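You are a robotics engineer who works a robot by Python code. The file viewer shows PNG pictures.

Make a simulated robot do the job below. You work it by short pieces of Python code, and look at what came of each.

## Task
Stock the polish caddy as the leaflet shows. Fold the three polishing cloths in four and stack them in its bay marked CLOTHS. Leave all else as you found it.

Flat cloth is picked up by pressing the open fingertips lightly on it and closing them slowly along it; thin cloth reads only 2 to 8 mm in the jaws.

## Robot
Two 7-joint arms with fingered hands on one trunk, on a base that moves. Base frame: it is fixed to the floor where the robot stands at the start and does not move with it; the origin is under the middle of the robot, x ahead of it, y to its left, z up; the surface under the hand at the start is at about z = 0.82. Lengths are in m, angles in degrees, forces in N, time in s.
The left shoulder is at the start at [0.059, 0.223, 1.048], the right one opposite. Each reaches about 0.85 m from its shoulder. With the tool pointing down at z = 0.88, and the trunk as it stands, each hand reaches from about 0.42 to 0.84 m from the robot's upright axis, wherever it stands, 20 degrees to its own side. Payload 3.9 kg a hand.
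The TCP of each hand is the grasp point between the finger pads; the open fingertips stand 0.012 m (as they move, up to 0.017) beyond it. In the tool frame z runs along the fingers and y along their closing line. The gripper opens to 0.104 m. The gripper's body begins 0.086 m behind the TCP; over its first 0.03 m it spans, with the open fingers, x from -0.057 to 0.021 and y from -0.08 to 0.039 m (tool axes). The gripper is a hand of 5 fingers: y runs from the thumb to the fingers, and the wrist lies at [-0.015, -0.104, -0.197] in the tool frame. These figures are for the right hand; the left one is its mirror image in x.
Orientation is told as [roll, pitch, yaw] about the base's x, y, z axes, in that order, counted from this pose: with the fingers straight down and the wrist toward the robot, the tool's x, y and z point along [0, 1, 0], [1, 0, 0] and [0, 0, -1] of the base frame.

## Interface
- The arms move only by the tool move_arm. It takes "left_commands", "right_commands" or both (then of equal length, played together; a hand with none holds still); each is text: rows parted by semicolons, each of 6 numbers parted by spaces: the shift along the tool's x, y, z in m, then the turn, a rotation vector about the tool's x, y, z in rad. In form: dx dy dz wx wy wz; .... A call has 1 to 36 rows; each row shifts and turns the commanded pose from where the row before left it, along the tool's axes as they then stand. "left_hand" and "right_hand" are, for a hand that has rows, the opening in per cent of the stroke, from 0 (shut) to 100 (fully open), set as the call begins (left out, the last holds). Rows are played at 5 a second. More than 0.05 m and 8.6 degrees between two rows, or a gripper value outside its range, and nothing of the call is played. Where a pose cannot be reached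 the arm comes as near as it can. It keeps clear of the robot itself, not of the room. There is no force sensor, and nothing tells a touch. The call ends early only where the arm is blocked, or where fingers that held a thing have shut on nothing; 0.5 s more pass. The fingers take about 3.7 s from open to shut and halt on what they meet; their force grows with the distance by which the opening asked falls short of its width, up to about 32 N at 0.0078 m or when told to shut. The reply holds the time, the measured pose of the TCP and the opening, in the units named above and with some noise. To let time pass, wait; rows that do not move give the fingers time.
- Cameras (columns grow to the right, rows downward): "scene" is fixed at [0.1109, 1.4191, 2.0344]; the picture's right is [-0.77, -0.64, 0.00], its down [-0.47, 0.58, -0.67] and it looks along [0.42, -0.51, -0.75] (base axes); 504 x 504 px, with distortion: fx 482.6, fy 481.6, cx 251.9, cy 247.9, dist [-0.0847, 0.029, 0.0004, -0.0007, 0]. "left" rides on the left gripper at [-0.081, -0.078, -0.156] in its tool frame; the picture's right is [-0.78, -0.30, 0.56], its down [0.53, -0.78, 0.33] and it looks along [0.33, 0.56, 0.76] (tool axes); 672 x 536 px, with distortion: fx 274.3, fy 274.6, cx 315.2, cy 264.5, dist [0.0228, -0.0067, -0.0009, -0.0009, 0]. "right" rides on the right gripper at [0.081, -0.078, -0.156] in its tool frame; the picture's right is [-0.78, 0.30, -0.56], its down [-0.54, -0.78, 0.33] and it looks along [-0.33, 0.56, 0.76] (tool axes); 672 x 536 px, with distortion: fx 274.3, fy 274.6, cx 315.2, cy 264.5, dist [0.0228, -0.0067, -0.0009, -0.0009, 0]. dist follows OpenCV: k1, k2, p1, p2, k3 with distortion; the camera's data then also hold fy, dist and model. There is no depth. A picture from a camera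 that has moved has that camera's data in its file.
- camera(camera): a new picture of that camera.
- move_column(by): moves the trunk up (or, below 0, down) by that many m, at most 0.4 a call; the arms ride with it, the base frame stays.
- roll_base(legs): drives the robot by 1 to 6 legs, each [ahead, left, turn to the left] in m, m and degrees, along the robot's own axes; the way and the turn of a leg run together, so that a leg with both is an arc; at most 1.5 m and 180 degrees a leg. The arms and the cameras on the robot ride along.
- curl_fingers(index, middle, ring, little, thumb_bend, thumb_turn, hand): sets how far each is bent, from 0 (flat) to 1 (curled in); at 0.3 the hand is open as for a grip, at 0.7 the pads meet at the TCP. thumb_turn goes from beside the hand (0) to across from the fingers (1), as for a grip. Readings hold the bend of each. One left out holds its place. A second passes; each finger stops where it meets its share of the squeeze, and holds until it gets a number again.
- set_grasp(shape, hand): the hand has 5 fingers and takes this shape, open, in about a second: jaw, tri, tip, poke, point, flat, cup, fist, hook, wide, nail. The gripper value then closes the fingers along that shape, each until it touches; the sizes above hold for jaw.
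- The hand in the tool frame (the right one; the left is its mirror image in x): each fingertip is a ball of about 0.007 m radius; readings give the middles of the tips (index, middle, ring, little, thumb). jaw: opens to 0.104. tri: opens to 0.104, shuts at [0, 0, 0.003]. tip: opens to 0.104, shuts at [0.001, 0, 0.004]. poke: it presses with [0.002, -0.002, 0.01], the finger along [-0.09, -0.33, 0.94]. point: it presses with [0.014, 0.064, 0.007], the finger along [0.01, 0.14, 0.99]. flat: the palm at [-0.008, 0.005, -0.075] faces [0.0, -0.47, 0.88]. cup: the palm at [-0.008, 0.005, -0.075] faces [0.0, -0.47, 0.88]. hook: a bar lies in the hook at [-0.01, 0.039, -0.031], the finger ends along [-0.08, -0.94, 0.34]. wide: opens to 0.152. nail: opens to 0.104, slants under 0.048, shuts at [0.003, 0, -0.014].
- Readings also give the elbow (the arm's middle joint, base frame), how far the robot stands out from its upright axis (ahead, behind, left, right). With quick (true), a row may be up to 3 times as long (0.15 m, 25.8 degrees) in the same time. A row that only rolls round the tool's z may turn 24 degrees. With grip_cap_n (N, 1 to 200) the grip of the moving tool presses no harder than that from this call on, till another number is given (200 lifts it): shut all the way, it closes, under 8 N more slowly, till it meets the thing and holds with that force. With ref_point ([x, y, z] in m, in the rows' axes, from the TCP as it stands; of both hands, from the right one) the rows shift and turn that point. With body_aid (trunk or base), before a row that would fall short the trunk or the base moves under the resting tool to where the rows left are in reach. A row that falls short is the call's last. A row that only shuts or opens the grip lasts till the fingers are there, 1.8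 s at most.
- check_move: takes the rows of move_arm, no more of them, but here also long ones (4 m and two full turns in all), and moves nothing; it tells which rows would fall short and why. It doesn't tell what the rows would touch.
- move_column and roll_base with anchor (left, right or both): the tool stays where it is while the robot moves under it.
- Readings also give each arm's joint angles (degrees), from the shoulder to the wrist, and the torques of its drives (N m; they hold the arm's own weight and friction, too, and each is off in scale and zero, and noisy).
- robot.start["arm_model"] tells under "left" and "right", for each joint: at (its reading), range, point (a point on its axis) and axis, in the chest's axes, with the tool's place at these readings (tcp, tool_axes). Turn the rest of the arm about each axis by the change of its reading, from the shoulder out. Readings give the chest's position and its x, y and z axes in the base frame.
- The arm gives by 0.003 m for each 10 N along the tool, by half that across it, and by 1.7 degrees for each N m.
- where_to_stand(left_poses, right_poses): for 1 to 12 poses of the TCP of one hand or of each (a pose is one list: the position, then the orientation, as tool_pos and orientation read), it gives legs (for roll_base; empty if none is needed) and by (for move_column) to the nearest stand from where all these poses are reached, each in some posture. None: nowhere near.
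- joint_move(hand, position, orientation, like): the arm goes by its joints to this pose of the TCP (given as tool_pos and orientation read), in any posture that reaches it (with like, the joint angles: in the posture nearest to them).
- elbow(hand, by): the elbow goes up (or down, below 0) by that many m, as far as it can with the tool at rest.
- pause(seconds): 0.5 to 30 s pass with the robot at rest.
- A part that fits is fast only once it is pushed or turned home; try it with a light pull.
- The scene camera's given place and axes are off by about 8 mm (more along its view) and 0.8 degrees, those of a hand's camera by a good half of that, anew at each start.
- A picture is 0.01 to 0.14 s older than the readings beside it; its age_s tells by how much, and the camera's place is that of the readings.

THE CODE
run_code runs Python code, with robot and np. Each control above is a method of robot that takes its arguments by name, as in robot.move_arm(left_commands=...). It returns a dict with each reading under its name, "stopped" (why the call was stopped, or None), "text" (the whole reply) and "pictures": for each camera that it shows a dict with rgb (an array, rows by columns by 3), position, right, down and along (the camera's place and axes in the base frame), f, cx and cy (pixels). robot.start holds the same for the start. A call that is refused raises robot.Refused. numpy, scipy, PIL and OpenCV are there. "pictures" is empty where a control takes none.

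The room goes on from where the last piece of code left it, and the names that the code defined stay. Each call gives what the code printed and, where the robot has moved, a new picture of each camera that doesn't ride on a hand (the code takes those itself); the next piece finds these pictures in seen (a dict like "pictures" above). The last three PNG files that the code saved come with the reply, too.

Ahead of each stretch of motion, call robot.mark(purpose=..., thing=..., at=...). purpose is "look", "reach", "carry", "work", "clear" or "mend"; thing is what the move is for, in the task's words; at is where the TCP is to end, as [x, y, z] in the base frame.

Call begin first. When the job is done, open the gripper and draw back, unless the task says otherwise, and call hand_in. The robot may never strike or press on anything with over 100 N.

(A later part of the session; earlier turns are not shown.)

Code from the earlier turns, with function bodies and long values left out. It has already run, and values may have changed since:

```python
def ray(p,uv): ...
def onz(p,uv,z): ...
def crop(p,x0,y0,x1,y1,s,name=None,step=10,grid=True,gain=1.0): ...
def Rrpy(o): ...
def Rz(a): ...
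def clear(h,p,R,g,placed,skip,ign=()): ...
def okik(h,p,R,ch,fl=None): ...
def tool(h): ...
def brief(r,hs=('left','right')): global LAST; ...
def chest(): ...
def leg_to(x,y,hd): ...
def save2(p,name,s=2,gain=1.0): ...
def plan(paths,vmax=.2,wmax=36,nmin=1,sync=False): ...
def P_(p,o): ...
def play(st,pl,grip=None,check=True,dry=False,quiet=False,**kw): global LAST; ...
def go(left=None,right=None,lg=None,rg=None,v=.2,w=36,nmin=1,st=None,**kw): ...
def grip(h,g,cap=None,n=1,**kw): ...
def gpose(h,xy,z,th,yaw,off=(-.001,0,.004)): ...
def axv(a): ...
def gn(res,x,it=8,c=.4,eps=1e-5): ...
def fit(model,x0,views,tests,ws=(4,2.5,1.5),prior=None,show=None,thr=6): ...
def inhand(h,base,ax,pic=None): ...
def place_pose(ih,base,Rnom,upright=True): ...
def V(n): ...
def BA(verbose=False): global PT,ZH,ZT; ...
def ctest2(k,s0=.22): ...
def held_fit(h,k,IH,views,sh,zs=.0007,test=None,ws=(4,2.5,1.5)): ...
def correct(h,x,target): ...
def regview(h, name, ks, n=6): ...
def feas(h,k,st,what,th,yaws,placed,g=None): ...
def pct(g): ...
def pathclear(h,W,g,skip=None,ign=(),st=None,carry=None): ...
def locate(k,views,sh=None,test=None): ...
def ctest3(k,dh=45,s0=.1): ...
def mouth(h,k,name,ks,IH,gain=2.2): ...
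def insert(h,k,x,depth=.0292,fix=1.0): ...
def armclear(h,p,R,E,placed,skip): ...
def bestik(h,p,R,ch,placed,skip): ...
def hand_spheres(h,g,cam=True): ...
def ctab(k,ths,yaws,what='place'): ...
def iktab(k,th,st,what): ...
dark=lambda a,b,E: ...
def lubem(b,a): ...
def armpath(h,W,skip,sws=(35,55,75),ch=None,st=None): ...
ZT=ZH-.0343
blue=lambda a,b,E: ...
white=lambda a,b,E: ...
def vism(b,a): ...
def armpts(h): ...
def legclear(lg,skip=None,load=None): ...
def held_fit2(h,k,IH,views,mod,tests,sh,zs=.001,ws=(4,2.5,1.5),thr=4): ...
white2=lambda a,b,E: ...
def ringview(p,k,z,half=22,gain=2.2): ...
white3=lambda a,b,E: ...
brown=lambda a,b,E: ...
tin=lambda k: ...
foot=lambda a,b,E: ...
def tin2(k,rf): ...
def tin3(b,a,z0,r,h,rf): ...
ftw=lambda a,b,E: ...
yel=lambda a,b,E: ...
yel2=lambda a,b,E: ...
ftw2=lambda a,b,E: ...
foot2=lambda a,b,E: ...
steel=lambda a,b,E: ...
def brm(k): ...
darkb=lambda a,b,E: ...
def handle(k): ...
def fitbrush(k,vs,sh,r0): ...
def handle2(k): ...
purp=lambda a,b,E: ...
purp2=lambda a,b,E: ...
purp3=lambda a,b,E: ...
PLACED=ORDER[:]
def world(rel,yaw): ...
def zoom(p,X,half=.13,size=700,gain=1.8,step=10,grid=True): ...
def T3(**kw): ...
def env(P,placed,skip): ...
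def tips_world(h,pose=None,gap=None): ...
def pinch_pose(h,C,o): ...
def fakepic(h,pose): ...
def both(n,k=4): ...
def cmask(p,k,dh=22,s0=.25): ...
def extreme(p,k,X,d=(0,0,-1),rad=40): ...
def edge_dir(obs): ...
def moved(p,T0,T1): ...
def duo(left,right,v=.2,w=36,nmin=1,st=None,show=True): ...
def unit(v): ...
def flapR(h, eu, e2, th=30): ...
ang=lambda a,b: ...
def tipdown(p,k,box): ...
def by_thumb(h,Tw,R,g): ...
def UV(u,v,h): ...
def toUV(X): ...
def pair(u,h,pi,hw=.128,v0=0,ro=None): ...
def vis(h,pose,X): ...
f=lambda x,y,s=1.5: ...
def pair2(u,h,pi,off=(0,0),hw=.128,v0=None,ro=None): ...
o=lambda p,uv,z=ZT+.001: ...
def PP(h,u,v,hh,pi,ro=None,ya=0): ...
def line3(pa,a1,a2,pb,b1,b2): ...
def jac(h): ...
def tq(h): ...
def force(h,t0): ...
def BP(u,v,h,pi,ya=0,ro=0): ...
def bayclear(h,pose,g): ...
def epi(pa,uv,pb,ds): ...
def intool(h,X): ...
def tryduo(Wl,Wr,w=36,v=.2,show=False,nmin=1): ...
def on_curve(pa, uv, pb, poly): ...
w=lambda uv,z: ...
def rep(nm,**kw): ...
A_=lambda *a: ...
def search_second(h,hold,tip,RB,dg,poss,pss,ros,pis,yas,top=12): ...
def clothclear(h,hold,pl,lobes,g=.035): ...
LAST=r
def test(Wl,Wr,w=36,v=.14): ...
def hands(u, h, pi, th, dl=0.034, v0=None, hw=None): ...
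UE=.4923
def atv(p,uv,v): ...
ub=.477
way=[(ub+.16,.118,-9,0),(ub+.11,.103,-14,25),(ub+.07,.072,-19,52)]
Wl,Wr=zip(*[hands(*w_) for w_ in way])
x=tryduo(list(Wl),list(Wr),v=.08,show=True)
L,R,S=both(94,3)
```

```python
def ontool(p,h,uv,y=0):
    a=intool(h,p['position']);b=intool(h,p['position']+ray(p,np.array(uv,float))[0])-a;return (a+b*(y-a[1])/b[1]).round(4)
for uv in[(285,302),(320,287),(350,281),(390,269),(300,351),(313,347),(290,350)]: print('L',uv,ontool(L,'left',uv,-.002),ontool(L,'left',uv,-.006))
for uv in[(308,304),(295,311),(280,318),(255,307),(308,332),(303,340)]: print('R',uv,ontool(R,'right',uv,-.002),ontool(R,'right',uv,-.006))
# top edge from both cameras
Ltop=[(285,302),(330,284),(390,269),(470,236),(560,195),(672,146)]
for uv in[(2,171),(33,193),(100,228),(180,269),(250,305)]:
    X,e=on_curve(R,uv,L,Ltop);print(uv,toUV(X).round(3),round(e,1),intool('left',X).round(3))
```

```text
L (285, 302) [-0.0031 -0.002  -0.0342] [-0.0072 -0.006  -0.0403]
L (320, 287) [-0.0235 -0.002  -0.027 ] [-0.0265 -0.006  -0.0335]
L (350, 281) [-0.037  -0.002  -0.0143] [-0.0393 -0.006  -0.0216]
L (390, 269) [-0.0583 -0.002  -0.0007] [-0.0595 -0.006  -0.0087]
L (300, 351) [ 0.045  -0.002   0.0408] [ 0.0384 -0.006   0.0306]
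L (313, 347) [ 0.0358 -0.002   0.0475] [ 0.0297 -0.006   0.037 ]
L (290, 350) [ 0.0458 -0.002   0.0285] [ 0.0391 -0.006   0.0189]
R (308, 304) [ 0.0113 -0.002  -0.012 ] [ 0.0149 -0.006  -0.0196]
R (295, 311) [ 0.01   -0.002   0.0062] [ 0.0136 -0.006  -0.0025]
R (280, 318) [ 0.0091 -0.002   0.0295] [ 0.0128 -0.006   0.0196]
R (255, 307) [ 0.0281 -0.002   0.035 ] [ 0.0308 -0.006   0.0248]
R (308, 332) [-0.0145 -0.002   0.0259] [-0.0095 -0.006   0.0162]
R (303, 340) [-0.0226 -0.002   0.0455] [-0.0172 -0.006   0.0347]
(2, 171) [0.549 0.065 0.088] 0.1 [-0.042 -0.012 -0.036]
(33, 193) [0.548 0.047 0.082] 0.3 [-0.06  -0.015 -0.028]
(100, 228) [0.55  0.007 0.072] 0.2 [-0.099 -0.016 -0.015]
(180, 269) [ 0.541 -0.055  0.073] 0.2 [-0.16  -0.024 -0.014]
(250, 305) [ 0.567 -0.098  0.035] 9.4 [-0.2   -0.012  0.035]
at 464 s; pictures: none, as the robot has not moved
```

```python
Wl=[PP('left',.54,.103,.047,-23),PP('left',.519,.102,.019,-27)]
Wr=[PP('right',.524,-.147,.05,-23),PP('right',.514,-.149,.02,-27)]
x=tryduo(Wl,Wr,v=.04,show=True)
print(clear('left',*Wl[-1],0.0,PLACED,None),clear('right',*Wr[-1],0.0,PLACED,None))
robot.mark(purpose='work',thing='fold the purple polishing cloth in half',at=Wl[-1][0].round(3).tolist())
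play(*x)
L,R,S=both(95,3)
save2(L,'a.png',1.5,1.3);save2(R,'b.png',1.5,1.2);crop(S,380,140,504,240,10,'c.png',gain=1.3)
```

```text
dist [251, 251, 252, 252, 252, 252, 252, 252, 253, 253, 253]
clear 110 rows 11
{'left': [30, 30, 30, 30, 30, 30, 30, 30, 30, 30, 30], 'right': [30, 30, 30, 30, 30, 30, 30, 30, 30, 30, 30]}
ok rows 11 dist 0.251 0.253
(np.float64(0.008265874489503895), 'table') (np.float64(0.009235129933593773), 'table')
t 466.2 stopped: None base [-0.1364, -0.025, -4.9] chest [-0.1504, -0.0267, 1.1785]
  left [0.3877 0.0322 0.8452] [ -5.  -27.2  -4.8] gap 0.0 q [78.3, 36.8, -114.3, 113.1, -4.7, -71.2, 113.7] el [0.186, 0.351, 1.104]
  right [ 0.3615 -0.2181  0.845 ] [ 21.9 -26.7  -4.6] gap 0.0 q [42.6, 53.5, -71.7, 112.4, -10.5, -38.5, 98.2] el [-0.013, -0.515, 1.022]
  NOTE ["left joints allow a turn about the tool's z of: [340.0, -100.0]", "right joints allow a turn about the tool's z of: [130.0, -310.0]"]
at 466 s; pictures: scene, a.png, b.png, c.png
```

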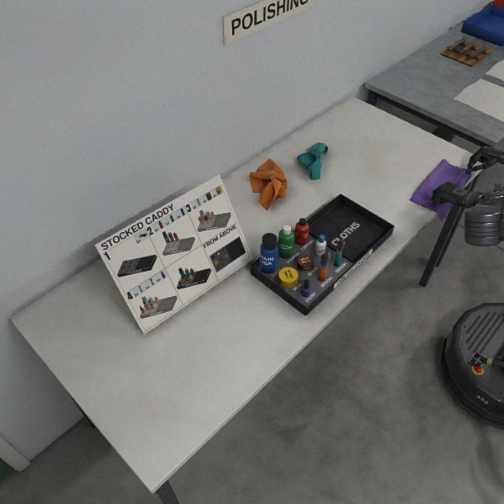

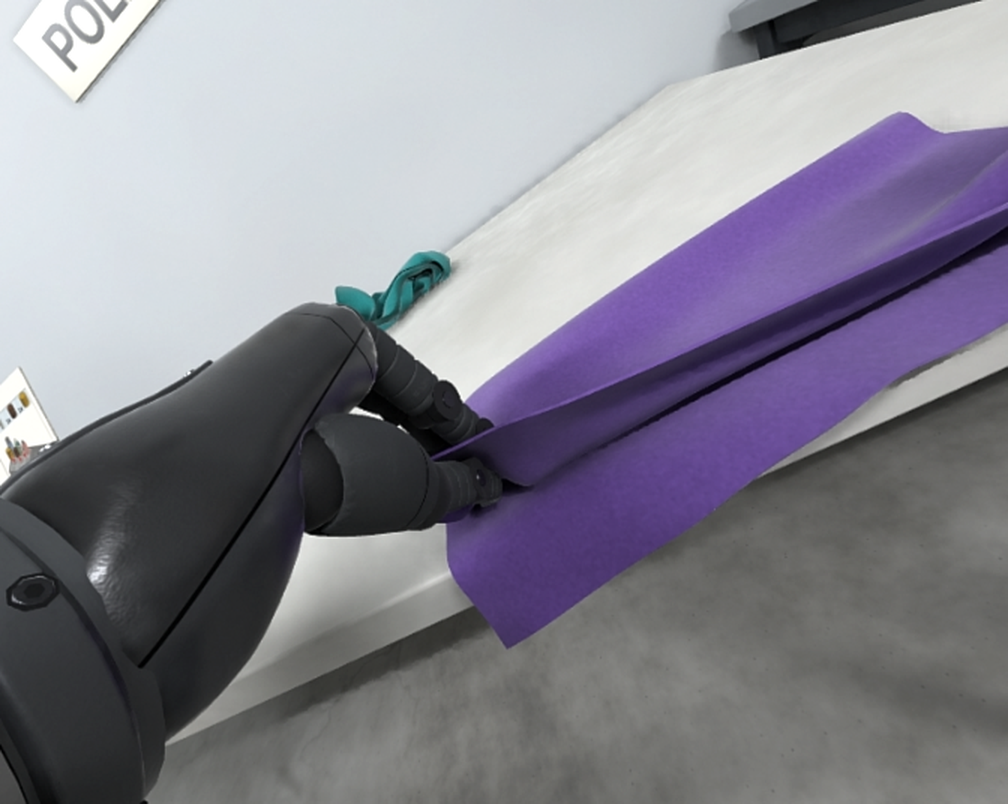

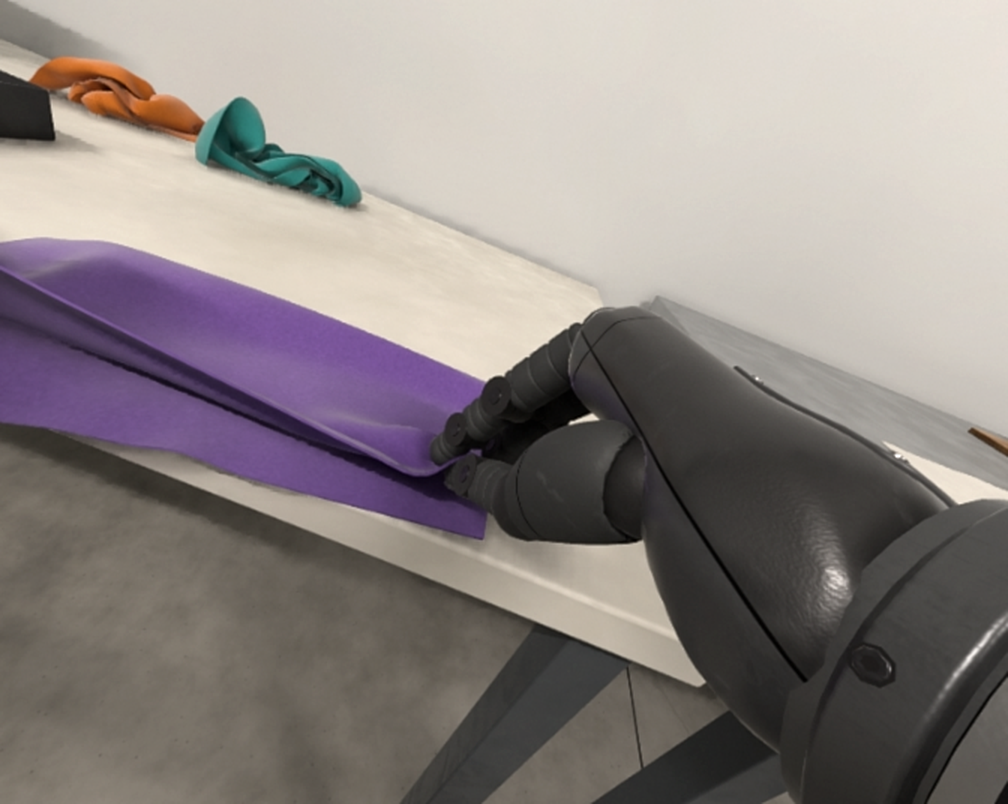

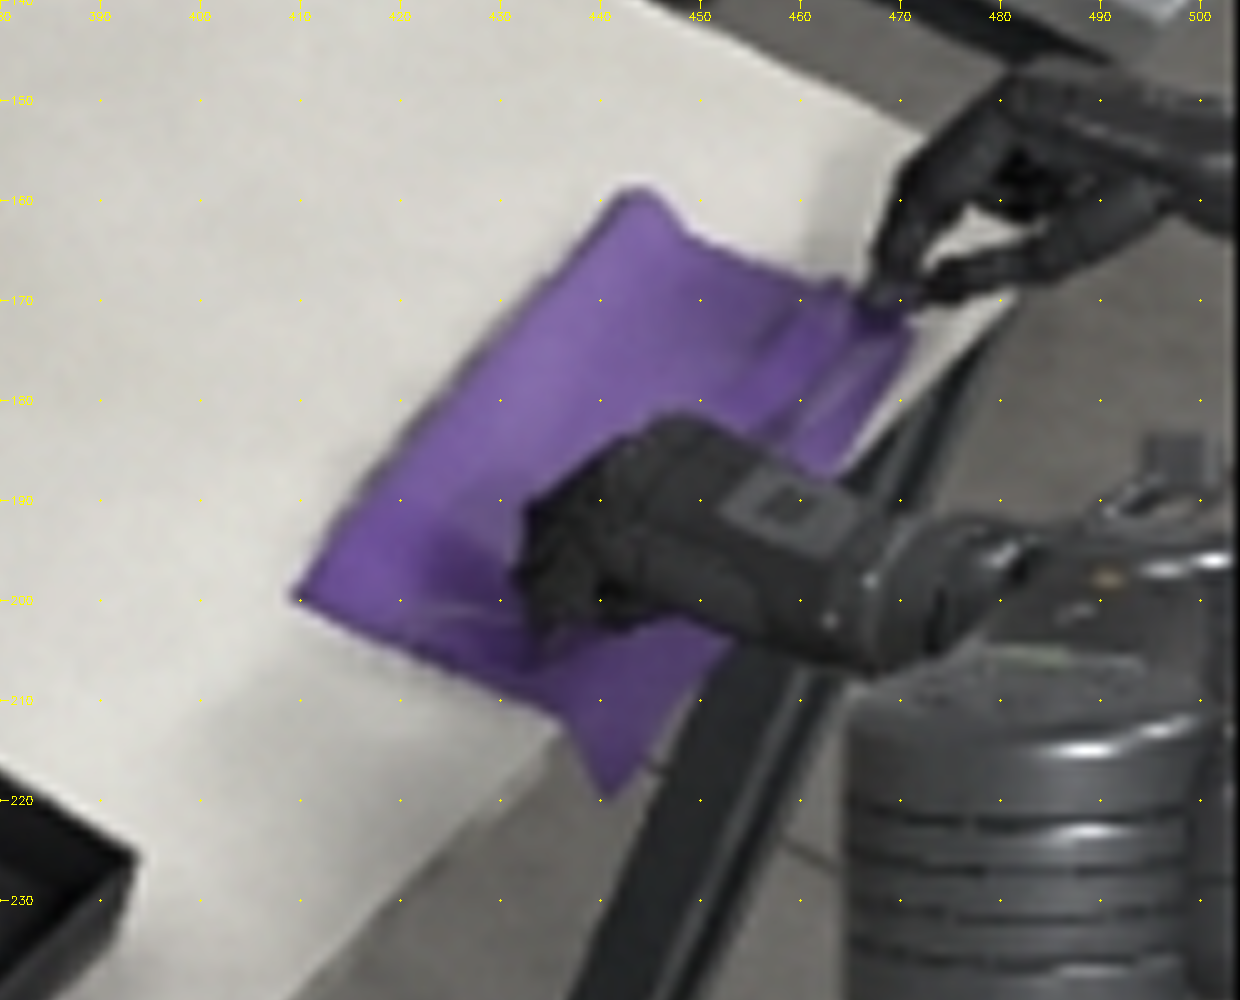

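```python
print('right corner',toUV(onz(R,np.array([483,540])/1.5,ZT+.002)))
print('left corner',toUV(T3(L95=(508/1.5,649/1.5),S95=(441,220))))
for uv in[(650,555),(760,475),(890,385),(1000,328)]: print(toUV(onz(L,np.array(uv)/1.5,ZT+.001)))
print('left edge',[toUV(onz(L,np.array(uv)/1.5,ZT+.002)).round(3) for uv in[(450,570),(446,530)]])
print('crease',[toUV(onz(S,np.array(uv,float),ZT+.008)).round(3) for uv in[(409,200),(425,177),(442,159)]])
print(toUV(tool('left')[0]),toUV(tool('right')[0]))
```

```text
right corner [ 0.4978 -0.1667  0.002 ]
[0.3411 0.0558 0.7933] [[-0.1, -0.8], [0.1, 0.1]]
left corner [ 0.4689  0.1213 -0.0289]
[0.4615 0.0497 0.001 ]
[0.4716 0.0086 0.001 ]
[ 0.4816 -0.0363  0.001 ]
[ 0.4832 -0.0664  0.001 ]
left edge [array([0.491, 0.128, 0.002]), array([0.514, 0.131, 0.002])]
crease [array([0.595, 0.153, 0.008]), array([ 0.619, -0.003,  0.008]), array([ 0.627, -0.149,  0.008])]
[0.5173 0.1018 0.0229] [ 0.5125 -0.1498  0.0228]
at 466 s; pictures: none, as the robot has not moved
```

```python
t0=tq('left');p0,R0=tool('left');F=Rz(-4.9)@np.array([1,0,0])
robot.mark(purpose='work',thing='ease the half-folded purple cloth back from the table edge',at=(p0+F*.018+[0,0,-.008]).round(3).tolist())
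go(left=[(p0+[0,0,-.0085],R0)],v=.02);print(force('left',t0),toUV(tool('left')[0]))
go(left=[(p0+F*.018+[0,0,-.0085],R0)],v=.02);print(force('left',t0),toUV(tool('left')[0]))
L,R,S=both(96,3)
save2(L,'a.png',1.5,1.3);save2(R,'b.png',1.5,1.2);crop(S,380,140,504,240,10,'c.png',gain=1.3)
```

```text
t 467.3 stopped: None base [-0.1364, -0.025, -4.9] chest [-0.1512, -0.0269, 1.1785]
  left [0.3878 0.0322 0.8382] [ -5.1 -27.4  -4.8] gap 0.0 q [77.2, 36.6, -114.3, 112.1, -5.9, -70.9, 114.2] el [0.185, 0.35, 1.099]
  NOTE ["left joints allow a turn about the tool's z of: [340.0, -100.0]"]
[-0.7391  0.8773  3.8988] [0.5174 0.1018 0.016 ]
t 469.2 stopped: None base [-0.1364, -0.025, -4.9] chest [-0.1513, -0.0269, 1.1785]
  left [0.4049 0.0306 0.8377] [ -5.  -27.   -4.8] gap 0.0 q [77.5, 35.9, -113.2, 108.8, -4.2, -67.9, 113.2] el [0.188, 0.346, 1.1]
  NOTE ["left joints allow a turn about the tool's z of: [340.0, -110.0]"]
[-3.5561  1.9752  5.8752] [0.5346 0.1016 0.0155]
at 469 s; pictures: scene, a.png, b.png, c.png
```

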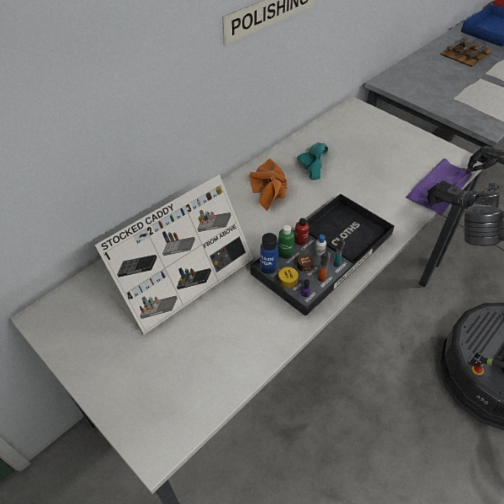

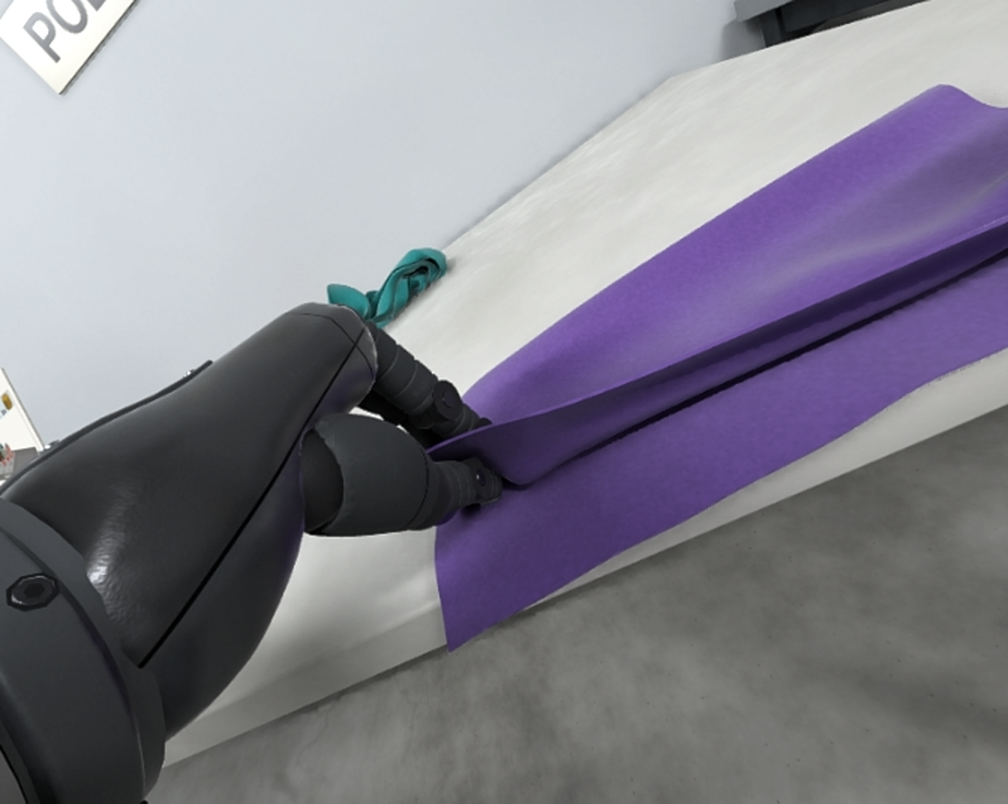

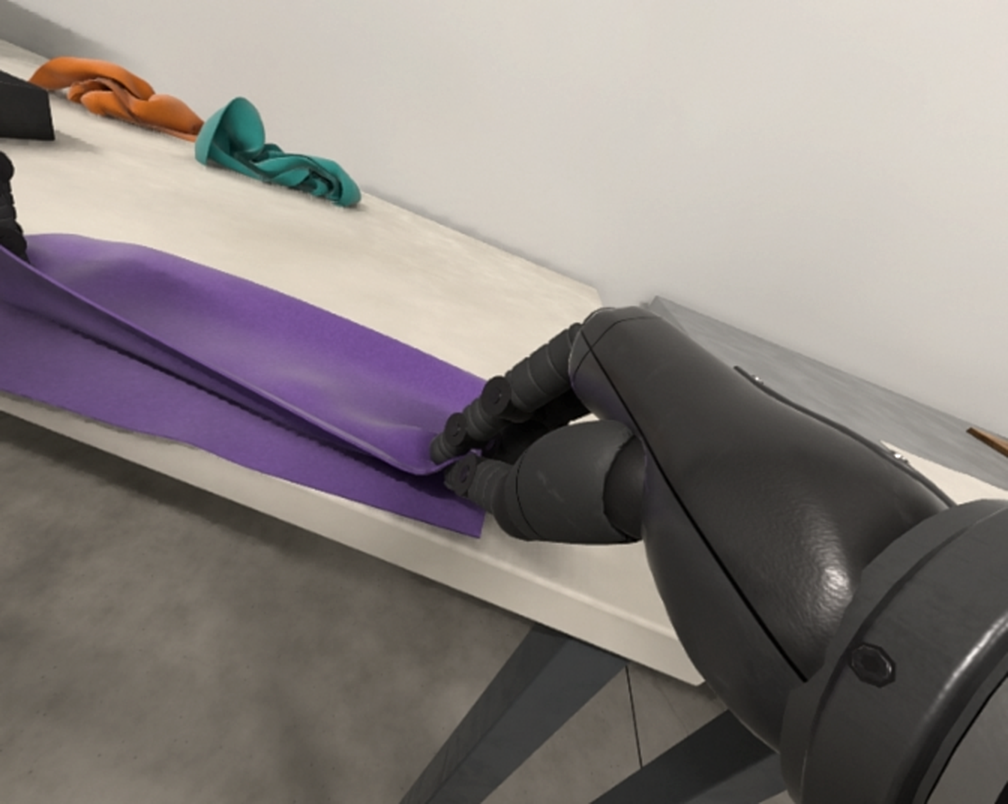

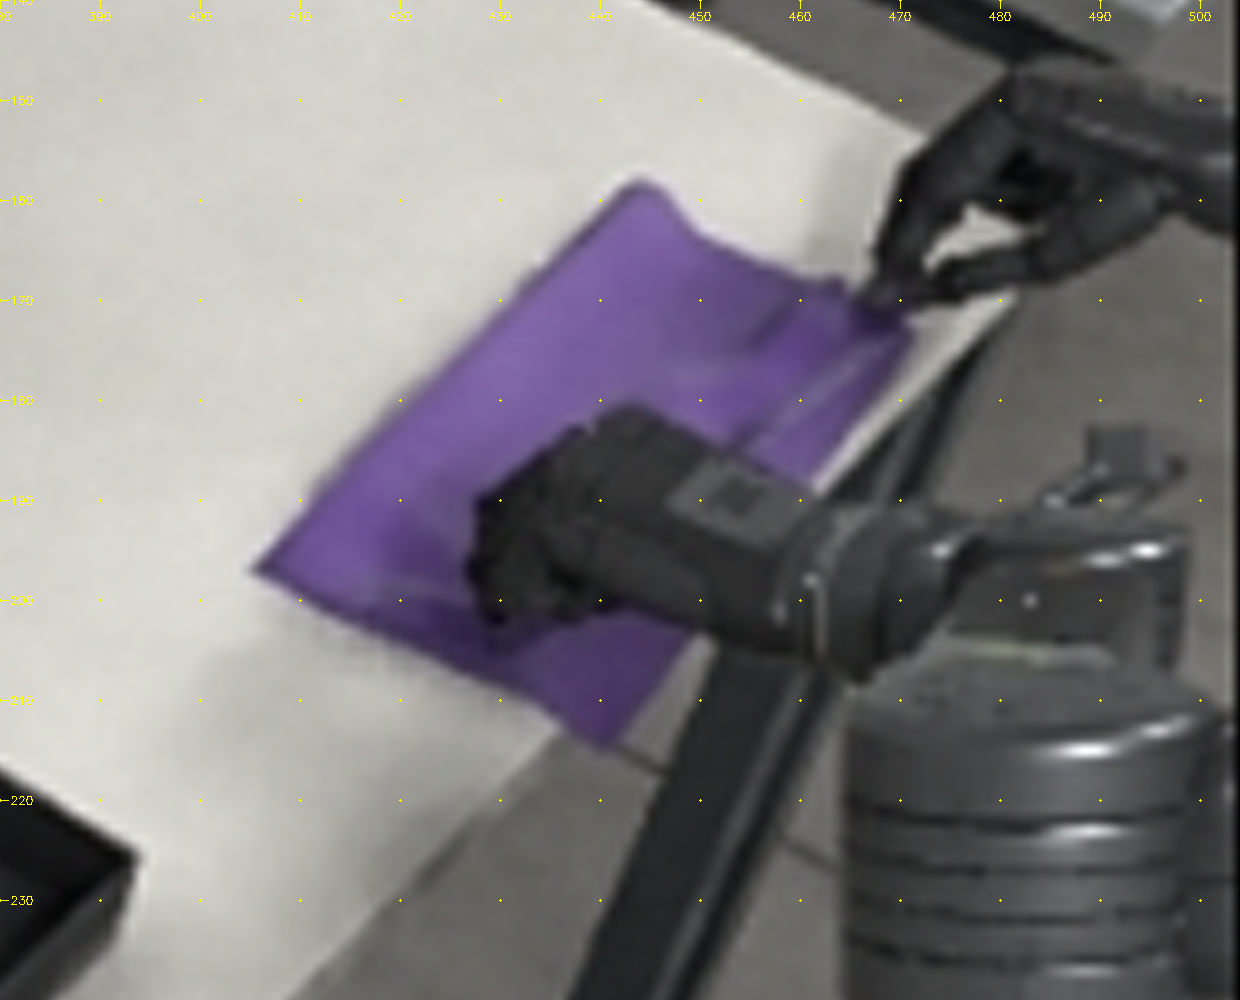

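```python
O=T3(L96=(448/1.5,653/1.5),S96=(440.5,215));print(toUV(O))
b0=np.array(LAST['robot x, y, heading']);c0=chest()
def chest_at(x,y,hd,dz=0):
    Q=Rz(hd-b0[2]);return Q@(c0[0]-[b0[0],b0[1],0])+[x,y,dz],Q@c0[1]
res=[]
for hd in(-5,-15,-25):
  for bx in(-.2,-.14,-.08,-.02):
    for by in(.2,.3,.4,.5):
      for dz in(0,-.12):
        c=chest_at(bx,by,hd,dz);row=[]
        for pi,ya in((-45,-35),(-45,-50),(-60,-35),(-60,-50),(-75,-35),(-75,-50)):
            Rr=Rrpy([0,pi,ya]);row.append(round(min(okik('right',O,Rr,c,0),okik('right',O-.05*Rr[:,2]*[1,1,0],Rr,c,0))))
        res.append((max(row),hd,bx,by,dz,row))
res.sort(key=lambda r:-sum(np.clip(r[5],-10,25)))
for r in res[:25]: print(r)
```

```text
[0.3477 0.0619 0.8184] [[-0.3, -2.6], [0.2, 0.3]]
[ 0.4749  0.1279 -0.0039]
(30, -15, -0.2, 0.5, 0, [30, 30, 30, 27, 26, 23])
(30, -25, -0.14, 0.5, 0, [30, 30, 30, 27, 26, 13])
(30, -25, -0.2, 0.4, 0, [30, 27, 30, 22, 21, 12])
(30, -5, -0.2, 0.5, 0, [30, 26, 30, 22, 22, 9])
(30, -15, -0.14, 0.5, 0, [30, 25, 30, 21, 22, 7])
(30, -25, -0.08, 0.5, 0, [30, 26, 30, 22, 22, 6])
(30, -25, -0.2, 0.5, 0, [30, 30, 30, 30, 30, -99])
(30, -15, -0.2, 0.4, 0, [30, 19, 30, 15, 15, 13])
(30, -25, -0.02, 0.5, 0, [30, 22, 30, 18, 20, 1])
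(30, -5, -0.14, 0.5, 0, [30, 22, 30, 17, 18, 2])
(30, -15, -0.08, 0.5, 0, [30, 21, 30, 17, 18, 0])
(30, -25, -0.14, 0.4, 0, [30, 17, 30, 14, 13, 3])
(30, -5, -0.08, 0.5, 0, [28, 18, 30, 13, 16, -4])
(30, -15, -0.02, 0.5, 0, [26, 18, 30, 13, 17, -5])
(30, -5, -0.02, 0.5, 0, [22, 16, 30, 10, 22, -9])
(27, -25, -0.2, 0.3, 0, [27, 16, 24, 11, 16, -99])
(29, -5, -0.2, 0.4, 0, [29, 13, 25, 9, 9, -2])
(30, -25, -0.2, 0.5, -0.12, [30, 25, 30, 20, -99, -99])
(22, -15, -0.2, 0.3, 0, [22, 10, 18, 7, 6, 7])
(28, -15, -0.14, 0.4, 0, [28, 11, 24, 7, 7, -5])
(28, -25, -0.08, 0.4, 0, [28, 10, 24, 6, 6, -7])
(30, -15, -0.2, 0.5, -0.12, [30, 19, 30, 13, -99, -99])
(20, -25, -0.14, 0.3, 0, [20, 7, 17, 5, 4, 3])
(30, -5, -0.2, 0.5, -0.12, [30, 14, 27, 8, -99, -99])
(24, -5, -0.14, 0.4, 0, [24, 5, 19, 2, 2, -11])
at 469 s; pictures: none, as the robot has not moved
```

```python
def release2(offs,g=.024,v=.06,pre=4):
    st={h:tool(h) for h in offs};F=Rz(LAST['robot x, y, heading'][2])
    first={h:st[h][0]+F@np.array(offs[h][0]) for h in offs}
    pl=plan({h:[(first[h],st[h][1])]+[(st[h][0]+F@np.array(d[:3]),(Rrpy(d[3]) if len(d)>3 else st[h][1])) for d in offs[h][1:]] for h in offs},v,36,1)
    pl={h:[(st[h][0]+(first[h]-st[h][0])*min(1,(i+1)/2.),st[h][1]) for i in range(pre)]+pl[h] for h in offs}
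    return st,pl
st,pl=release2({'left':[(0,0,.008),(-.03,0,.014),(-.07,0,.028),(-.10,0,.07)],'right':[(0,0,.002),(-.025,0,.009),(-.055,0,.028),(-.08,0,.07)]},v=.07)
robot.mark(purpose='clear',thing='half-folded purple polishing cloth',at=pl['left'][-1][0].round(3).tolist())
play(st,pl,{'left':pct(.026),'right':pct(.026)})
L,R,S=both(97,3)
save2(L,'a.png',1.5,1.3);save2(R,'b.png',1.5,1.2);crop(S,380,140,504,240,10,'c.png',gain=1.3)
```

```text
t 472.9 stopped: None base [-0.1363, -0.025, -4.9] chest [-0.1511, -0.0268, 1.1783]
  left [0.3054 0.0416 0.9042] [ -5.  -26.7  -4.8] gap 0.0255 q [80.9, 41.8, -113.1, 134.2, -1.9, -86.7, 110.2] el [0.175, 0.374, 1.12]
  right [ 0.2825 -0.2134  0.914 ] [ 21.6 -27.4  -4.7] gap 0.0279 q [41.5, 64.0, -70.4, 134.8, -7.9, -51.2, 97.4] el [-0.049, -0.546, 1.058]
  NOTE ["left joints allow a turn about the tool's z of: [90.0, -40.0]", "right joints allow a turn about the tool's z of: [100.0, -320.0]"]
at 473 s; pictures: scene, a.png, b.png, c.png
```

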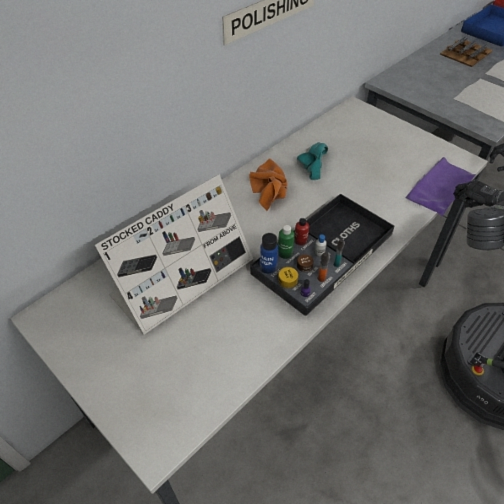

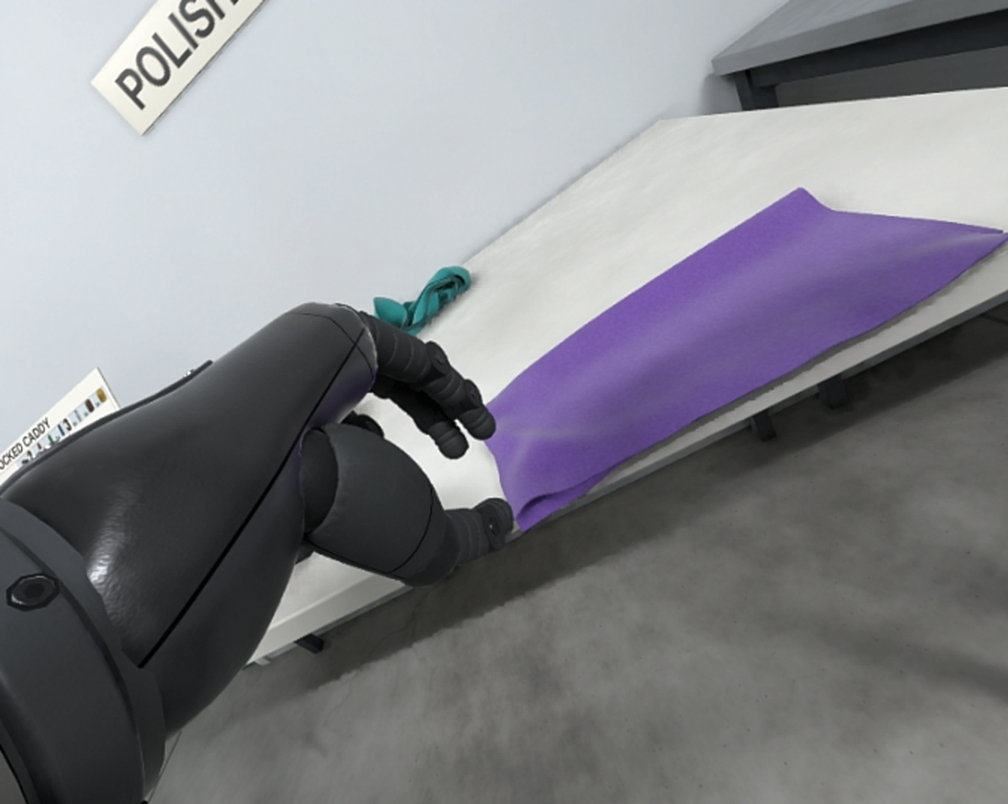

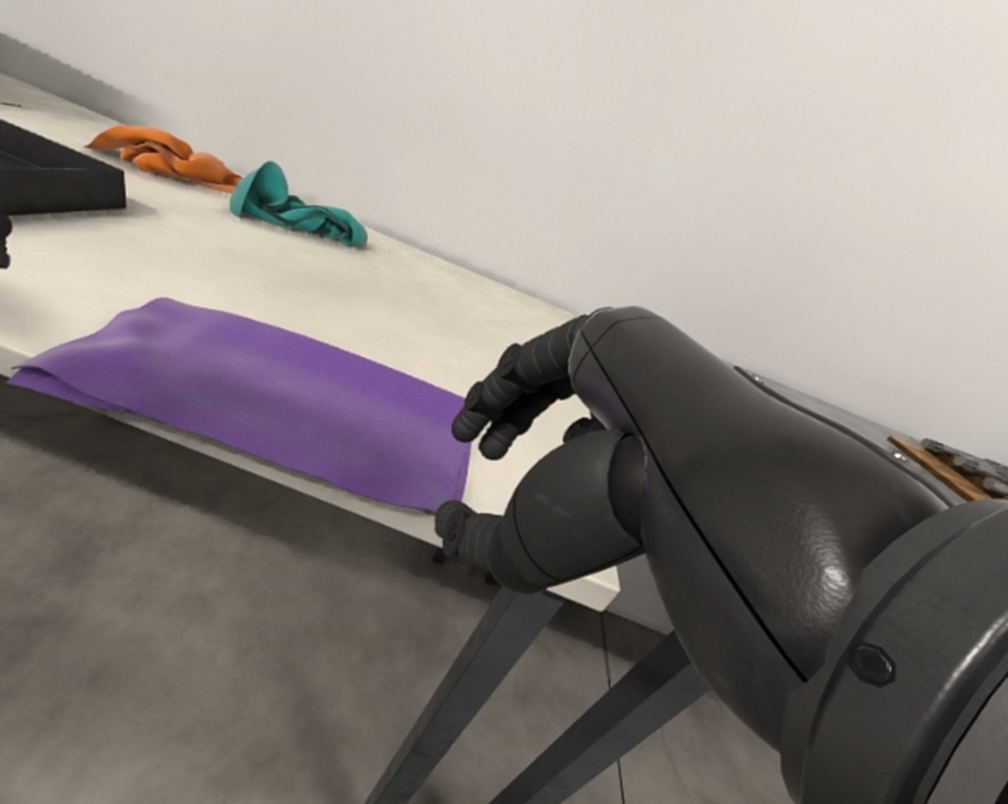

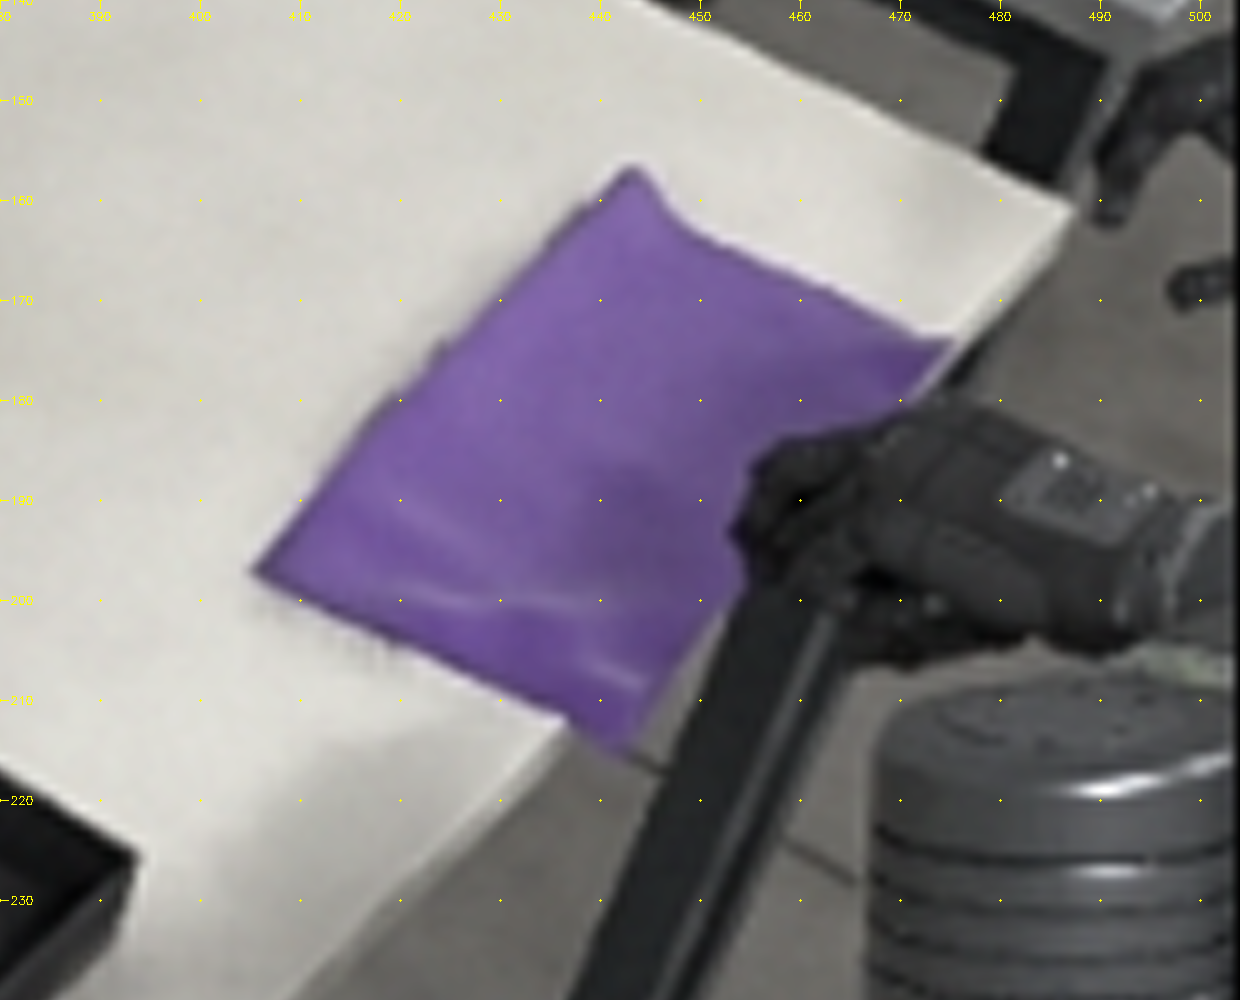

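```python
crop(L,315,290,415,370,12,'a.png',gain=1.8);crop(R,0,190,120,290,11,'b.png',gain=1.5)
```

```text
at 473 s; pictures: a.png, b.png
```

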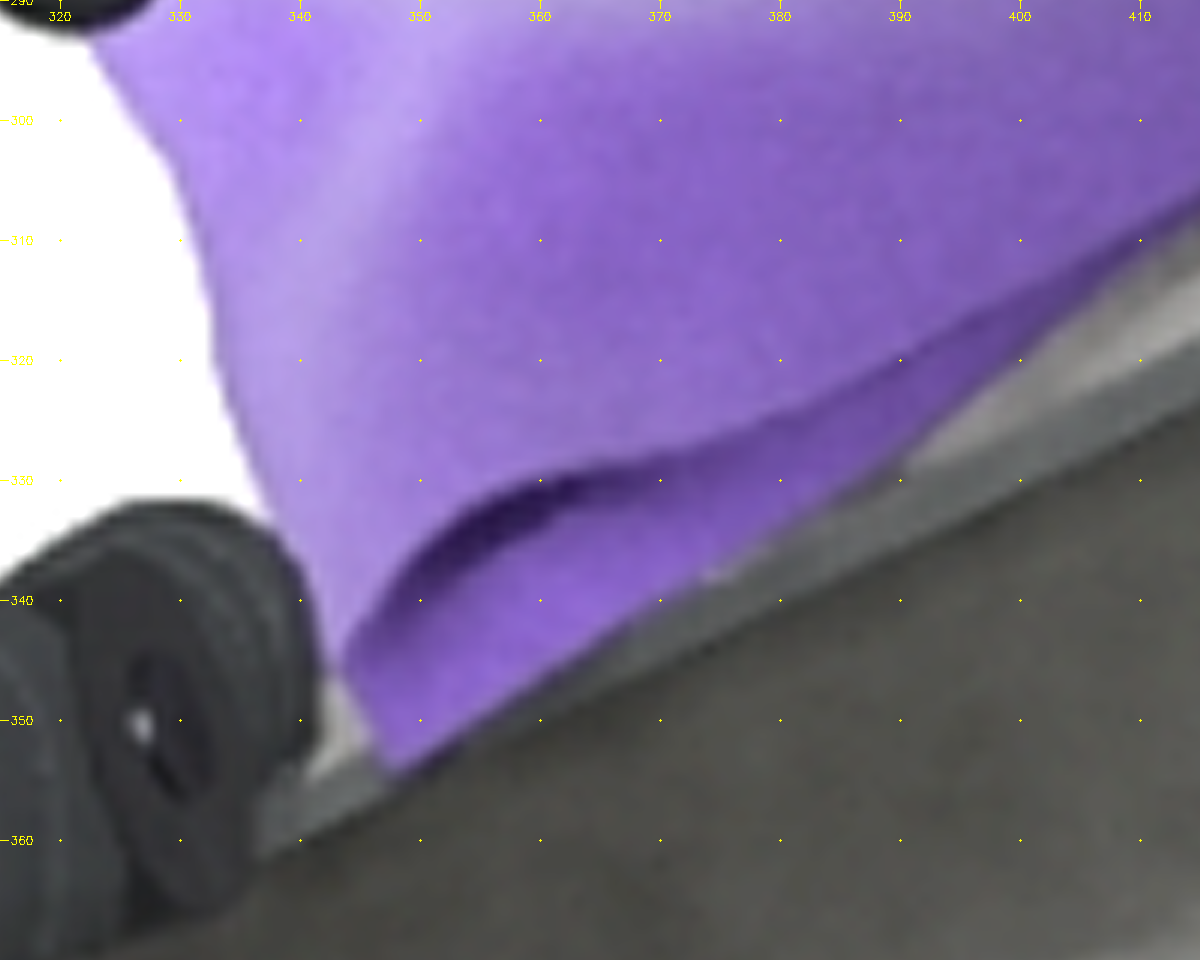

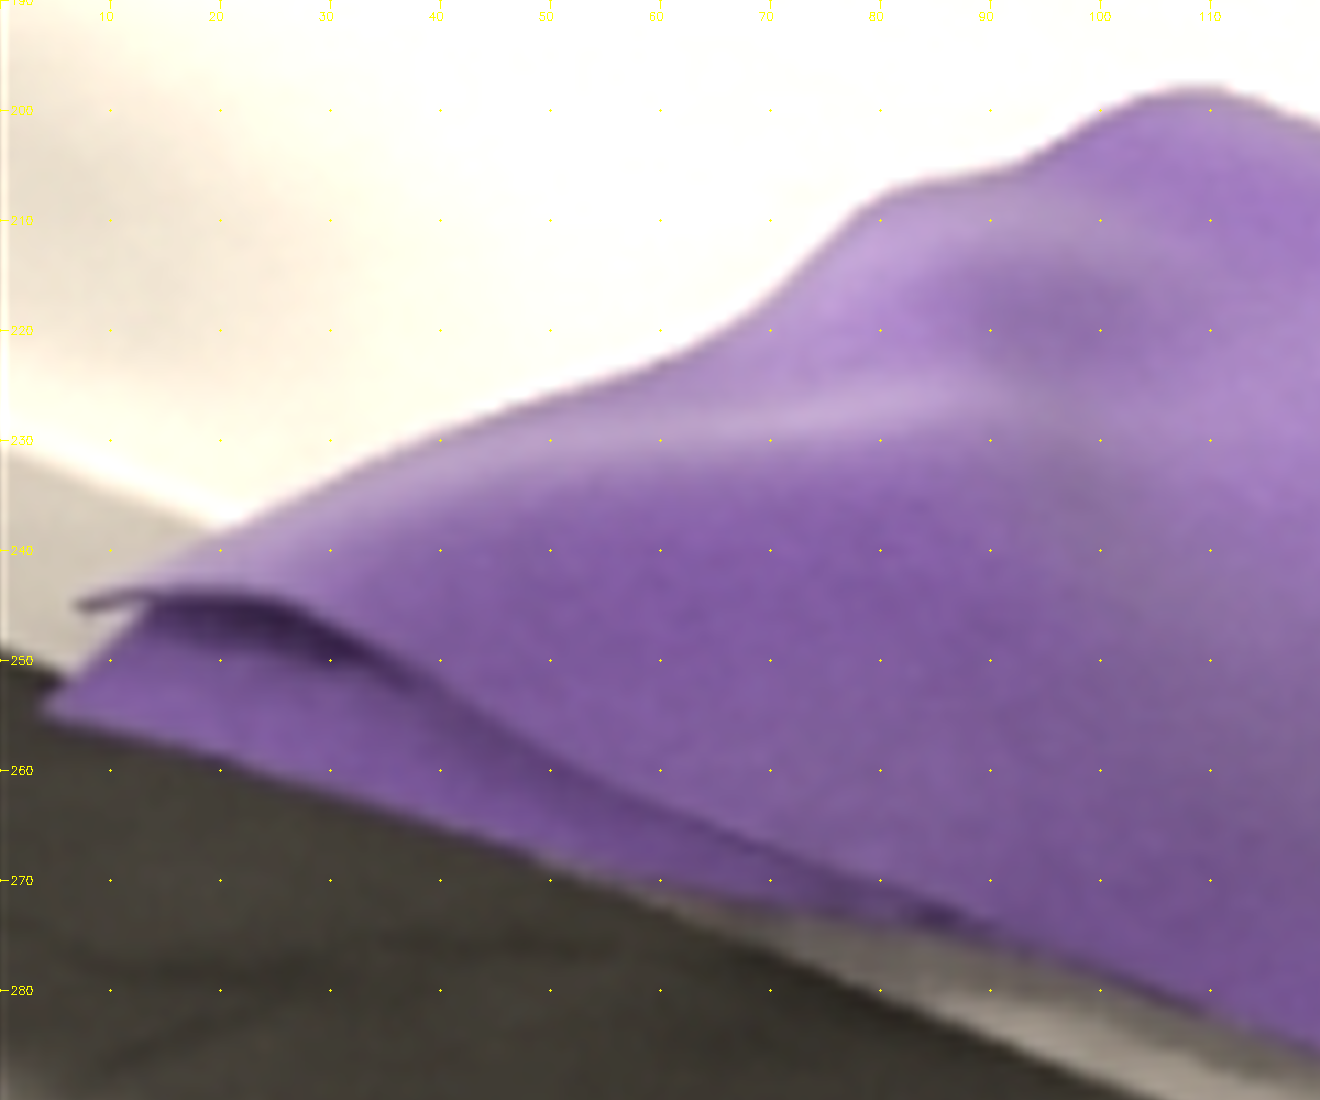

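```python
Ob=T3(L97=(347.7,355),R97=(3.5,254.7));Ot=T3(L97=(343,346),R97=(7,245));print(toUV(Ob),toUV(Ot))
for uv in[(355,331.5),(370,328),(390,320)]:
    X,e=on_curve(L,uv,R,[(7,245),(18,243.5),(27,245),(40,253),(55,262),(75,269),(100,278)]);print('top',toUV(X).round(3),round(e,1))
for uv in[(360,347),(375,338),(390,329),(410,312)]:
    X,e=on_curve(L,uv,R,[(3.5,254.7),(20,259),(40,265),(55,270),(75,274),(100,278)]);print('bot',toUV(X).round(3),round(e,1))
def atu(p,uv,u):
    d=ray(p,np.array(uv,float))[0];a=toUV(p['position']);b=toUV(p['position']+d)-a;return a+b*(u-a[0])/b[0]
print('table lower edge',atu(L,(410,315.5),UE),atu(R,(90,280),UE),atu(R,(100,289),UE))
print('crease corner',toUV(onz(S,np.array([405.3,197.]),ZT+.006)))
```

```text
[0.3439 0.06   0.8139] [[-0.0, -0.0], [-0.0, 0.0]]
[0.3472 0.0584 0.8235] [[0.0, 0.0], [0.0, -0.0]]
[ 0.4712  0.1257 -0.0083] [0.4746 0.1244 0.0013]
top [0.477 0.106 0.009] 0.3
top [0.478 0.093 0.003] 0.1
top [0.469 0.072 0.01 ] 0.1
bot [ 0.469  0.11  -0.004] 0.0
bot [0.462 0.091 0.005] 0.0
bot [ 0.473  0.078 -0.005] 0.0
bot [ 0.484  0.056 -0.008] 0.1
table lower edge [ 0.4923  0.0585 -0.0207] [ 0.4923  0.0632 -0.0217] [ 0.4923  0.0528 -0.0286]
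crease corner [0.6141 0.1463 0.006 ]
at 473 s; pictures: none, as the robot has not moved
```

```python
bA=np.array(LAST['robot x, y, heading']);QA=Rz(bA[2])
def TU(u,v,h): return QA@np.array([UE+u,v,0])+[bA[0],bA[1],ZT+h]      # table-edge frame
def toTU(X): return (np.array(X)-[bA[0],bA[1],ZT])@QA-[UE,0,0]
B2=np.array([-.04,.47,-5.])
def ride(pose,bfrom,bto):
    Q=Rz(bto[2]-bfrom[2]);return Q@(np.array(pose[0])-[bfrom[0],bfrom[1],0])+[bto[0],bto[1],0],Q@pose[1]
RE=Rrpy([0,-60,-38]);gE=.042
SO=(by_thumb('right',TU(-.065,.15,-.015),RE,gE),RE)
LS=(Rz(-5)@np.array([.5,.10,0])+[B2[0],B2[1],ZT+.31],Rrpy([-80,0,-5]))
c2=chest_at(*B2);print(okik('right',*SO,c2,0),okik('left',*LS,c2,0),[okik('right',by_thumb('right',TU(*t),RE,gE),RE,c2,0) for t in[(-.013,.112,-.024),(0,.103,.01)]])
Wr=[ride(SO,B2,bA)];Wl=[ride(LS,B2,bA)];print(toUV(Wr[0][0]),toUV(Wl[0][0]))
x=tryduo(Wl,Wr,v=.2,w=40,show=True)
```

```text
26.807177908673737 30 [30, 30]
[ 0.3838 -0.357   0.0107] [0.5  0.1  0.31]
dist [264, 281, 305, 331, 359, 389, 420, 452, 485, 518, 545, 558]
clear 121 rows 12
{'left': [10, 9, 9, 10, 12, 14, 17, 20, 24, 27, 30, 30], 'right': [9, 8, 8, 8, 10, 11, 14, 17, 20, 24, 28, 27]}
ok rows 12 dist 0.264 0.558
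at 473 s; pictures: scene
```

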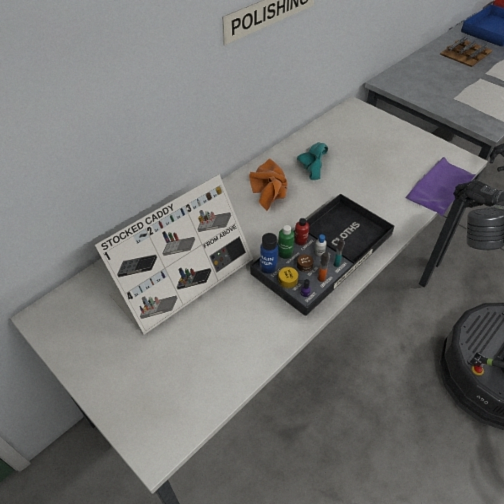

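```python
print([round(clear('right',*q,gE,PLACED,None)[0],3) for q in x[1]['right']])
robot.mark(purpose='reach',thing='open corner of the half-folded purple cloth',at=SO[0].round(3).tolist())
play(*x,{'right':pct(gE),'left':pct(.04)})
lg=leg_to(*B2)
if legclear(lg)>.02: brief(robot.roll_base(legs=[lg]))
L,R,S=both(98,3)
save2(L,'a.png',1.5,1.3);save2(R,'b.png',2,1.2)
```

```text
[np.float64(0.093), np.float64(0.09), np.float64(0.087), np.float64(0.085), np.float64(0.084), np.float64(0.083), np.float64(0.082), np.float64(0.065), np.float64(0.048), np.float64(0.031), np.float64(0.017), np.float64(0.01)]
t 476.4 stopped: None base [-0.1364, -0.025, -4.9] chest [-0.1514, -0.0262, 1.1786]
  left [0.3709 0.0322 1.1317] [-79.8  -0.1  -4.8] gap 0.0385 q [110.1, 62.9, -117.0, 113.7, 56.5, 6.3, 119.8] el [0.092, 0.461, 1.22]
  right [ 0.2157 -0.4134  0.8319] [  0.1 -59.7 -38.1] gap 0.0421 q [16.3, 56.5, -75.3, 114.5, -62.3, -102.3, 114.9] el [-0.101, -0.518, 0.988]
  NOTE ["left joints allow a turn about the tool's z of: [360.0, -20.0]", "right joints allow a turn about the tool's z of: [150.0, -280.0]"]
leg [0.0533, 0.5015, -0.1] clear (np.float64(0.009216049488370097), 'grey', np.float64(0.0))
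at 476 s; pictures: scene, a.png, b.png
```

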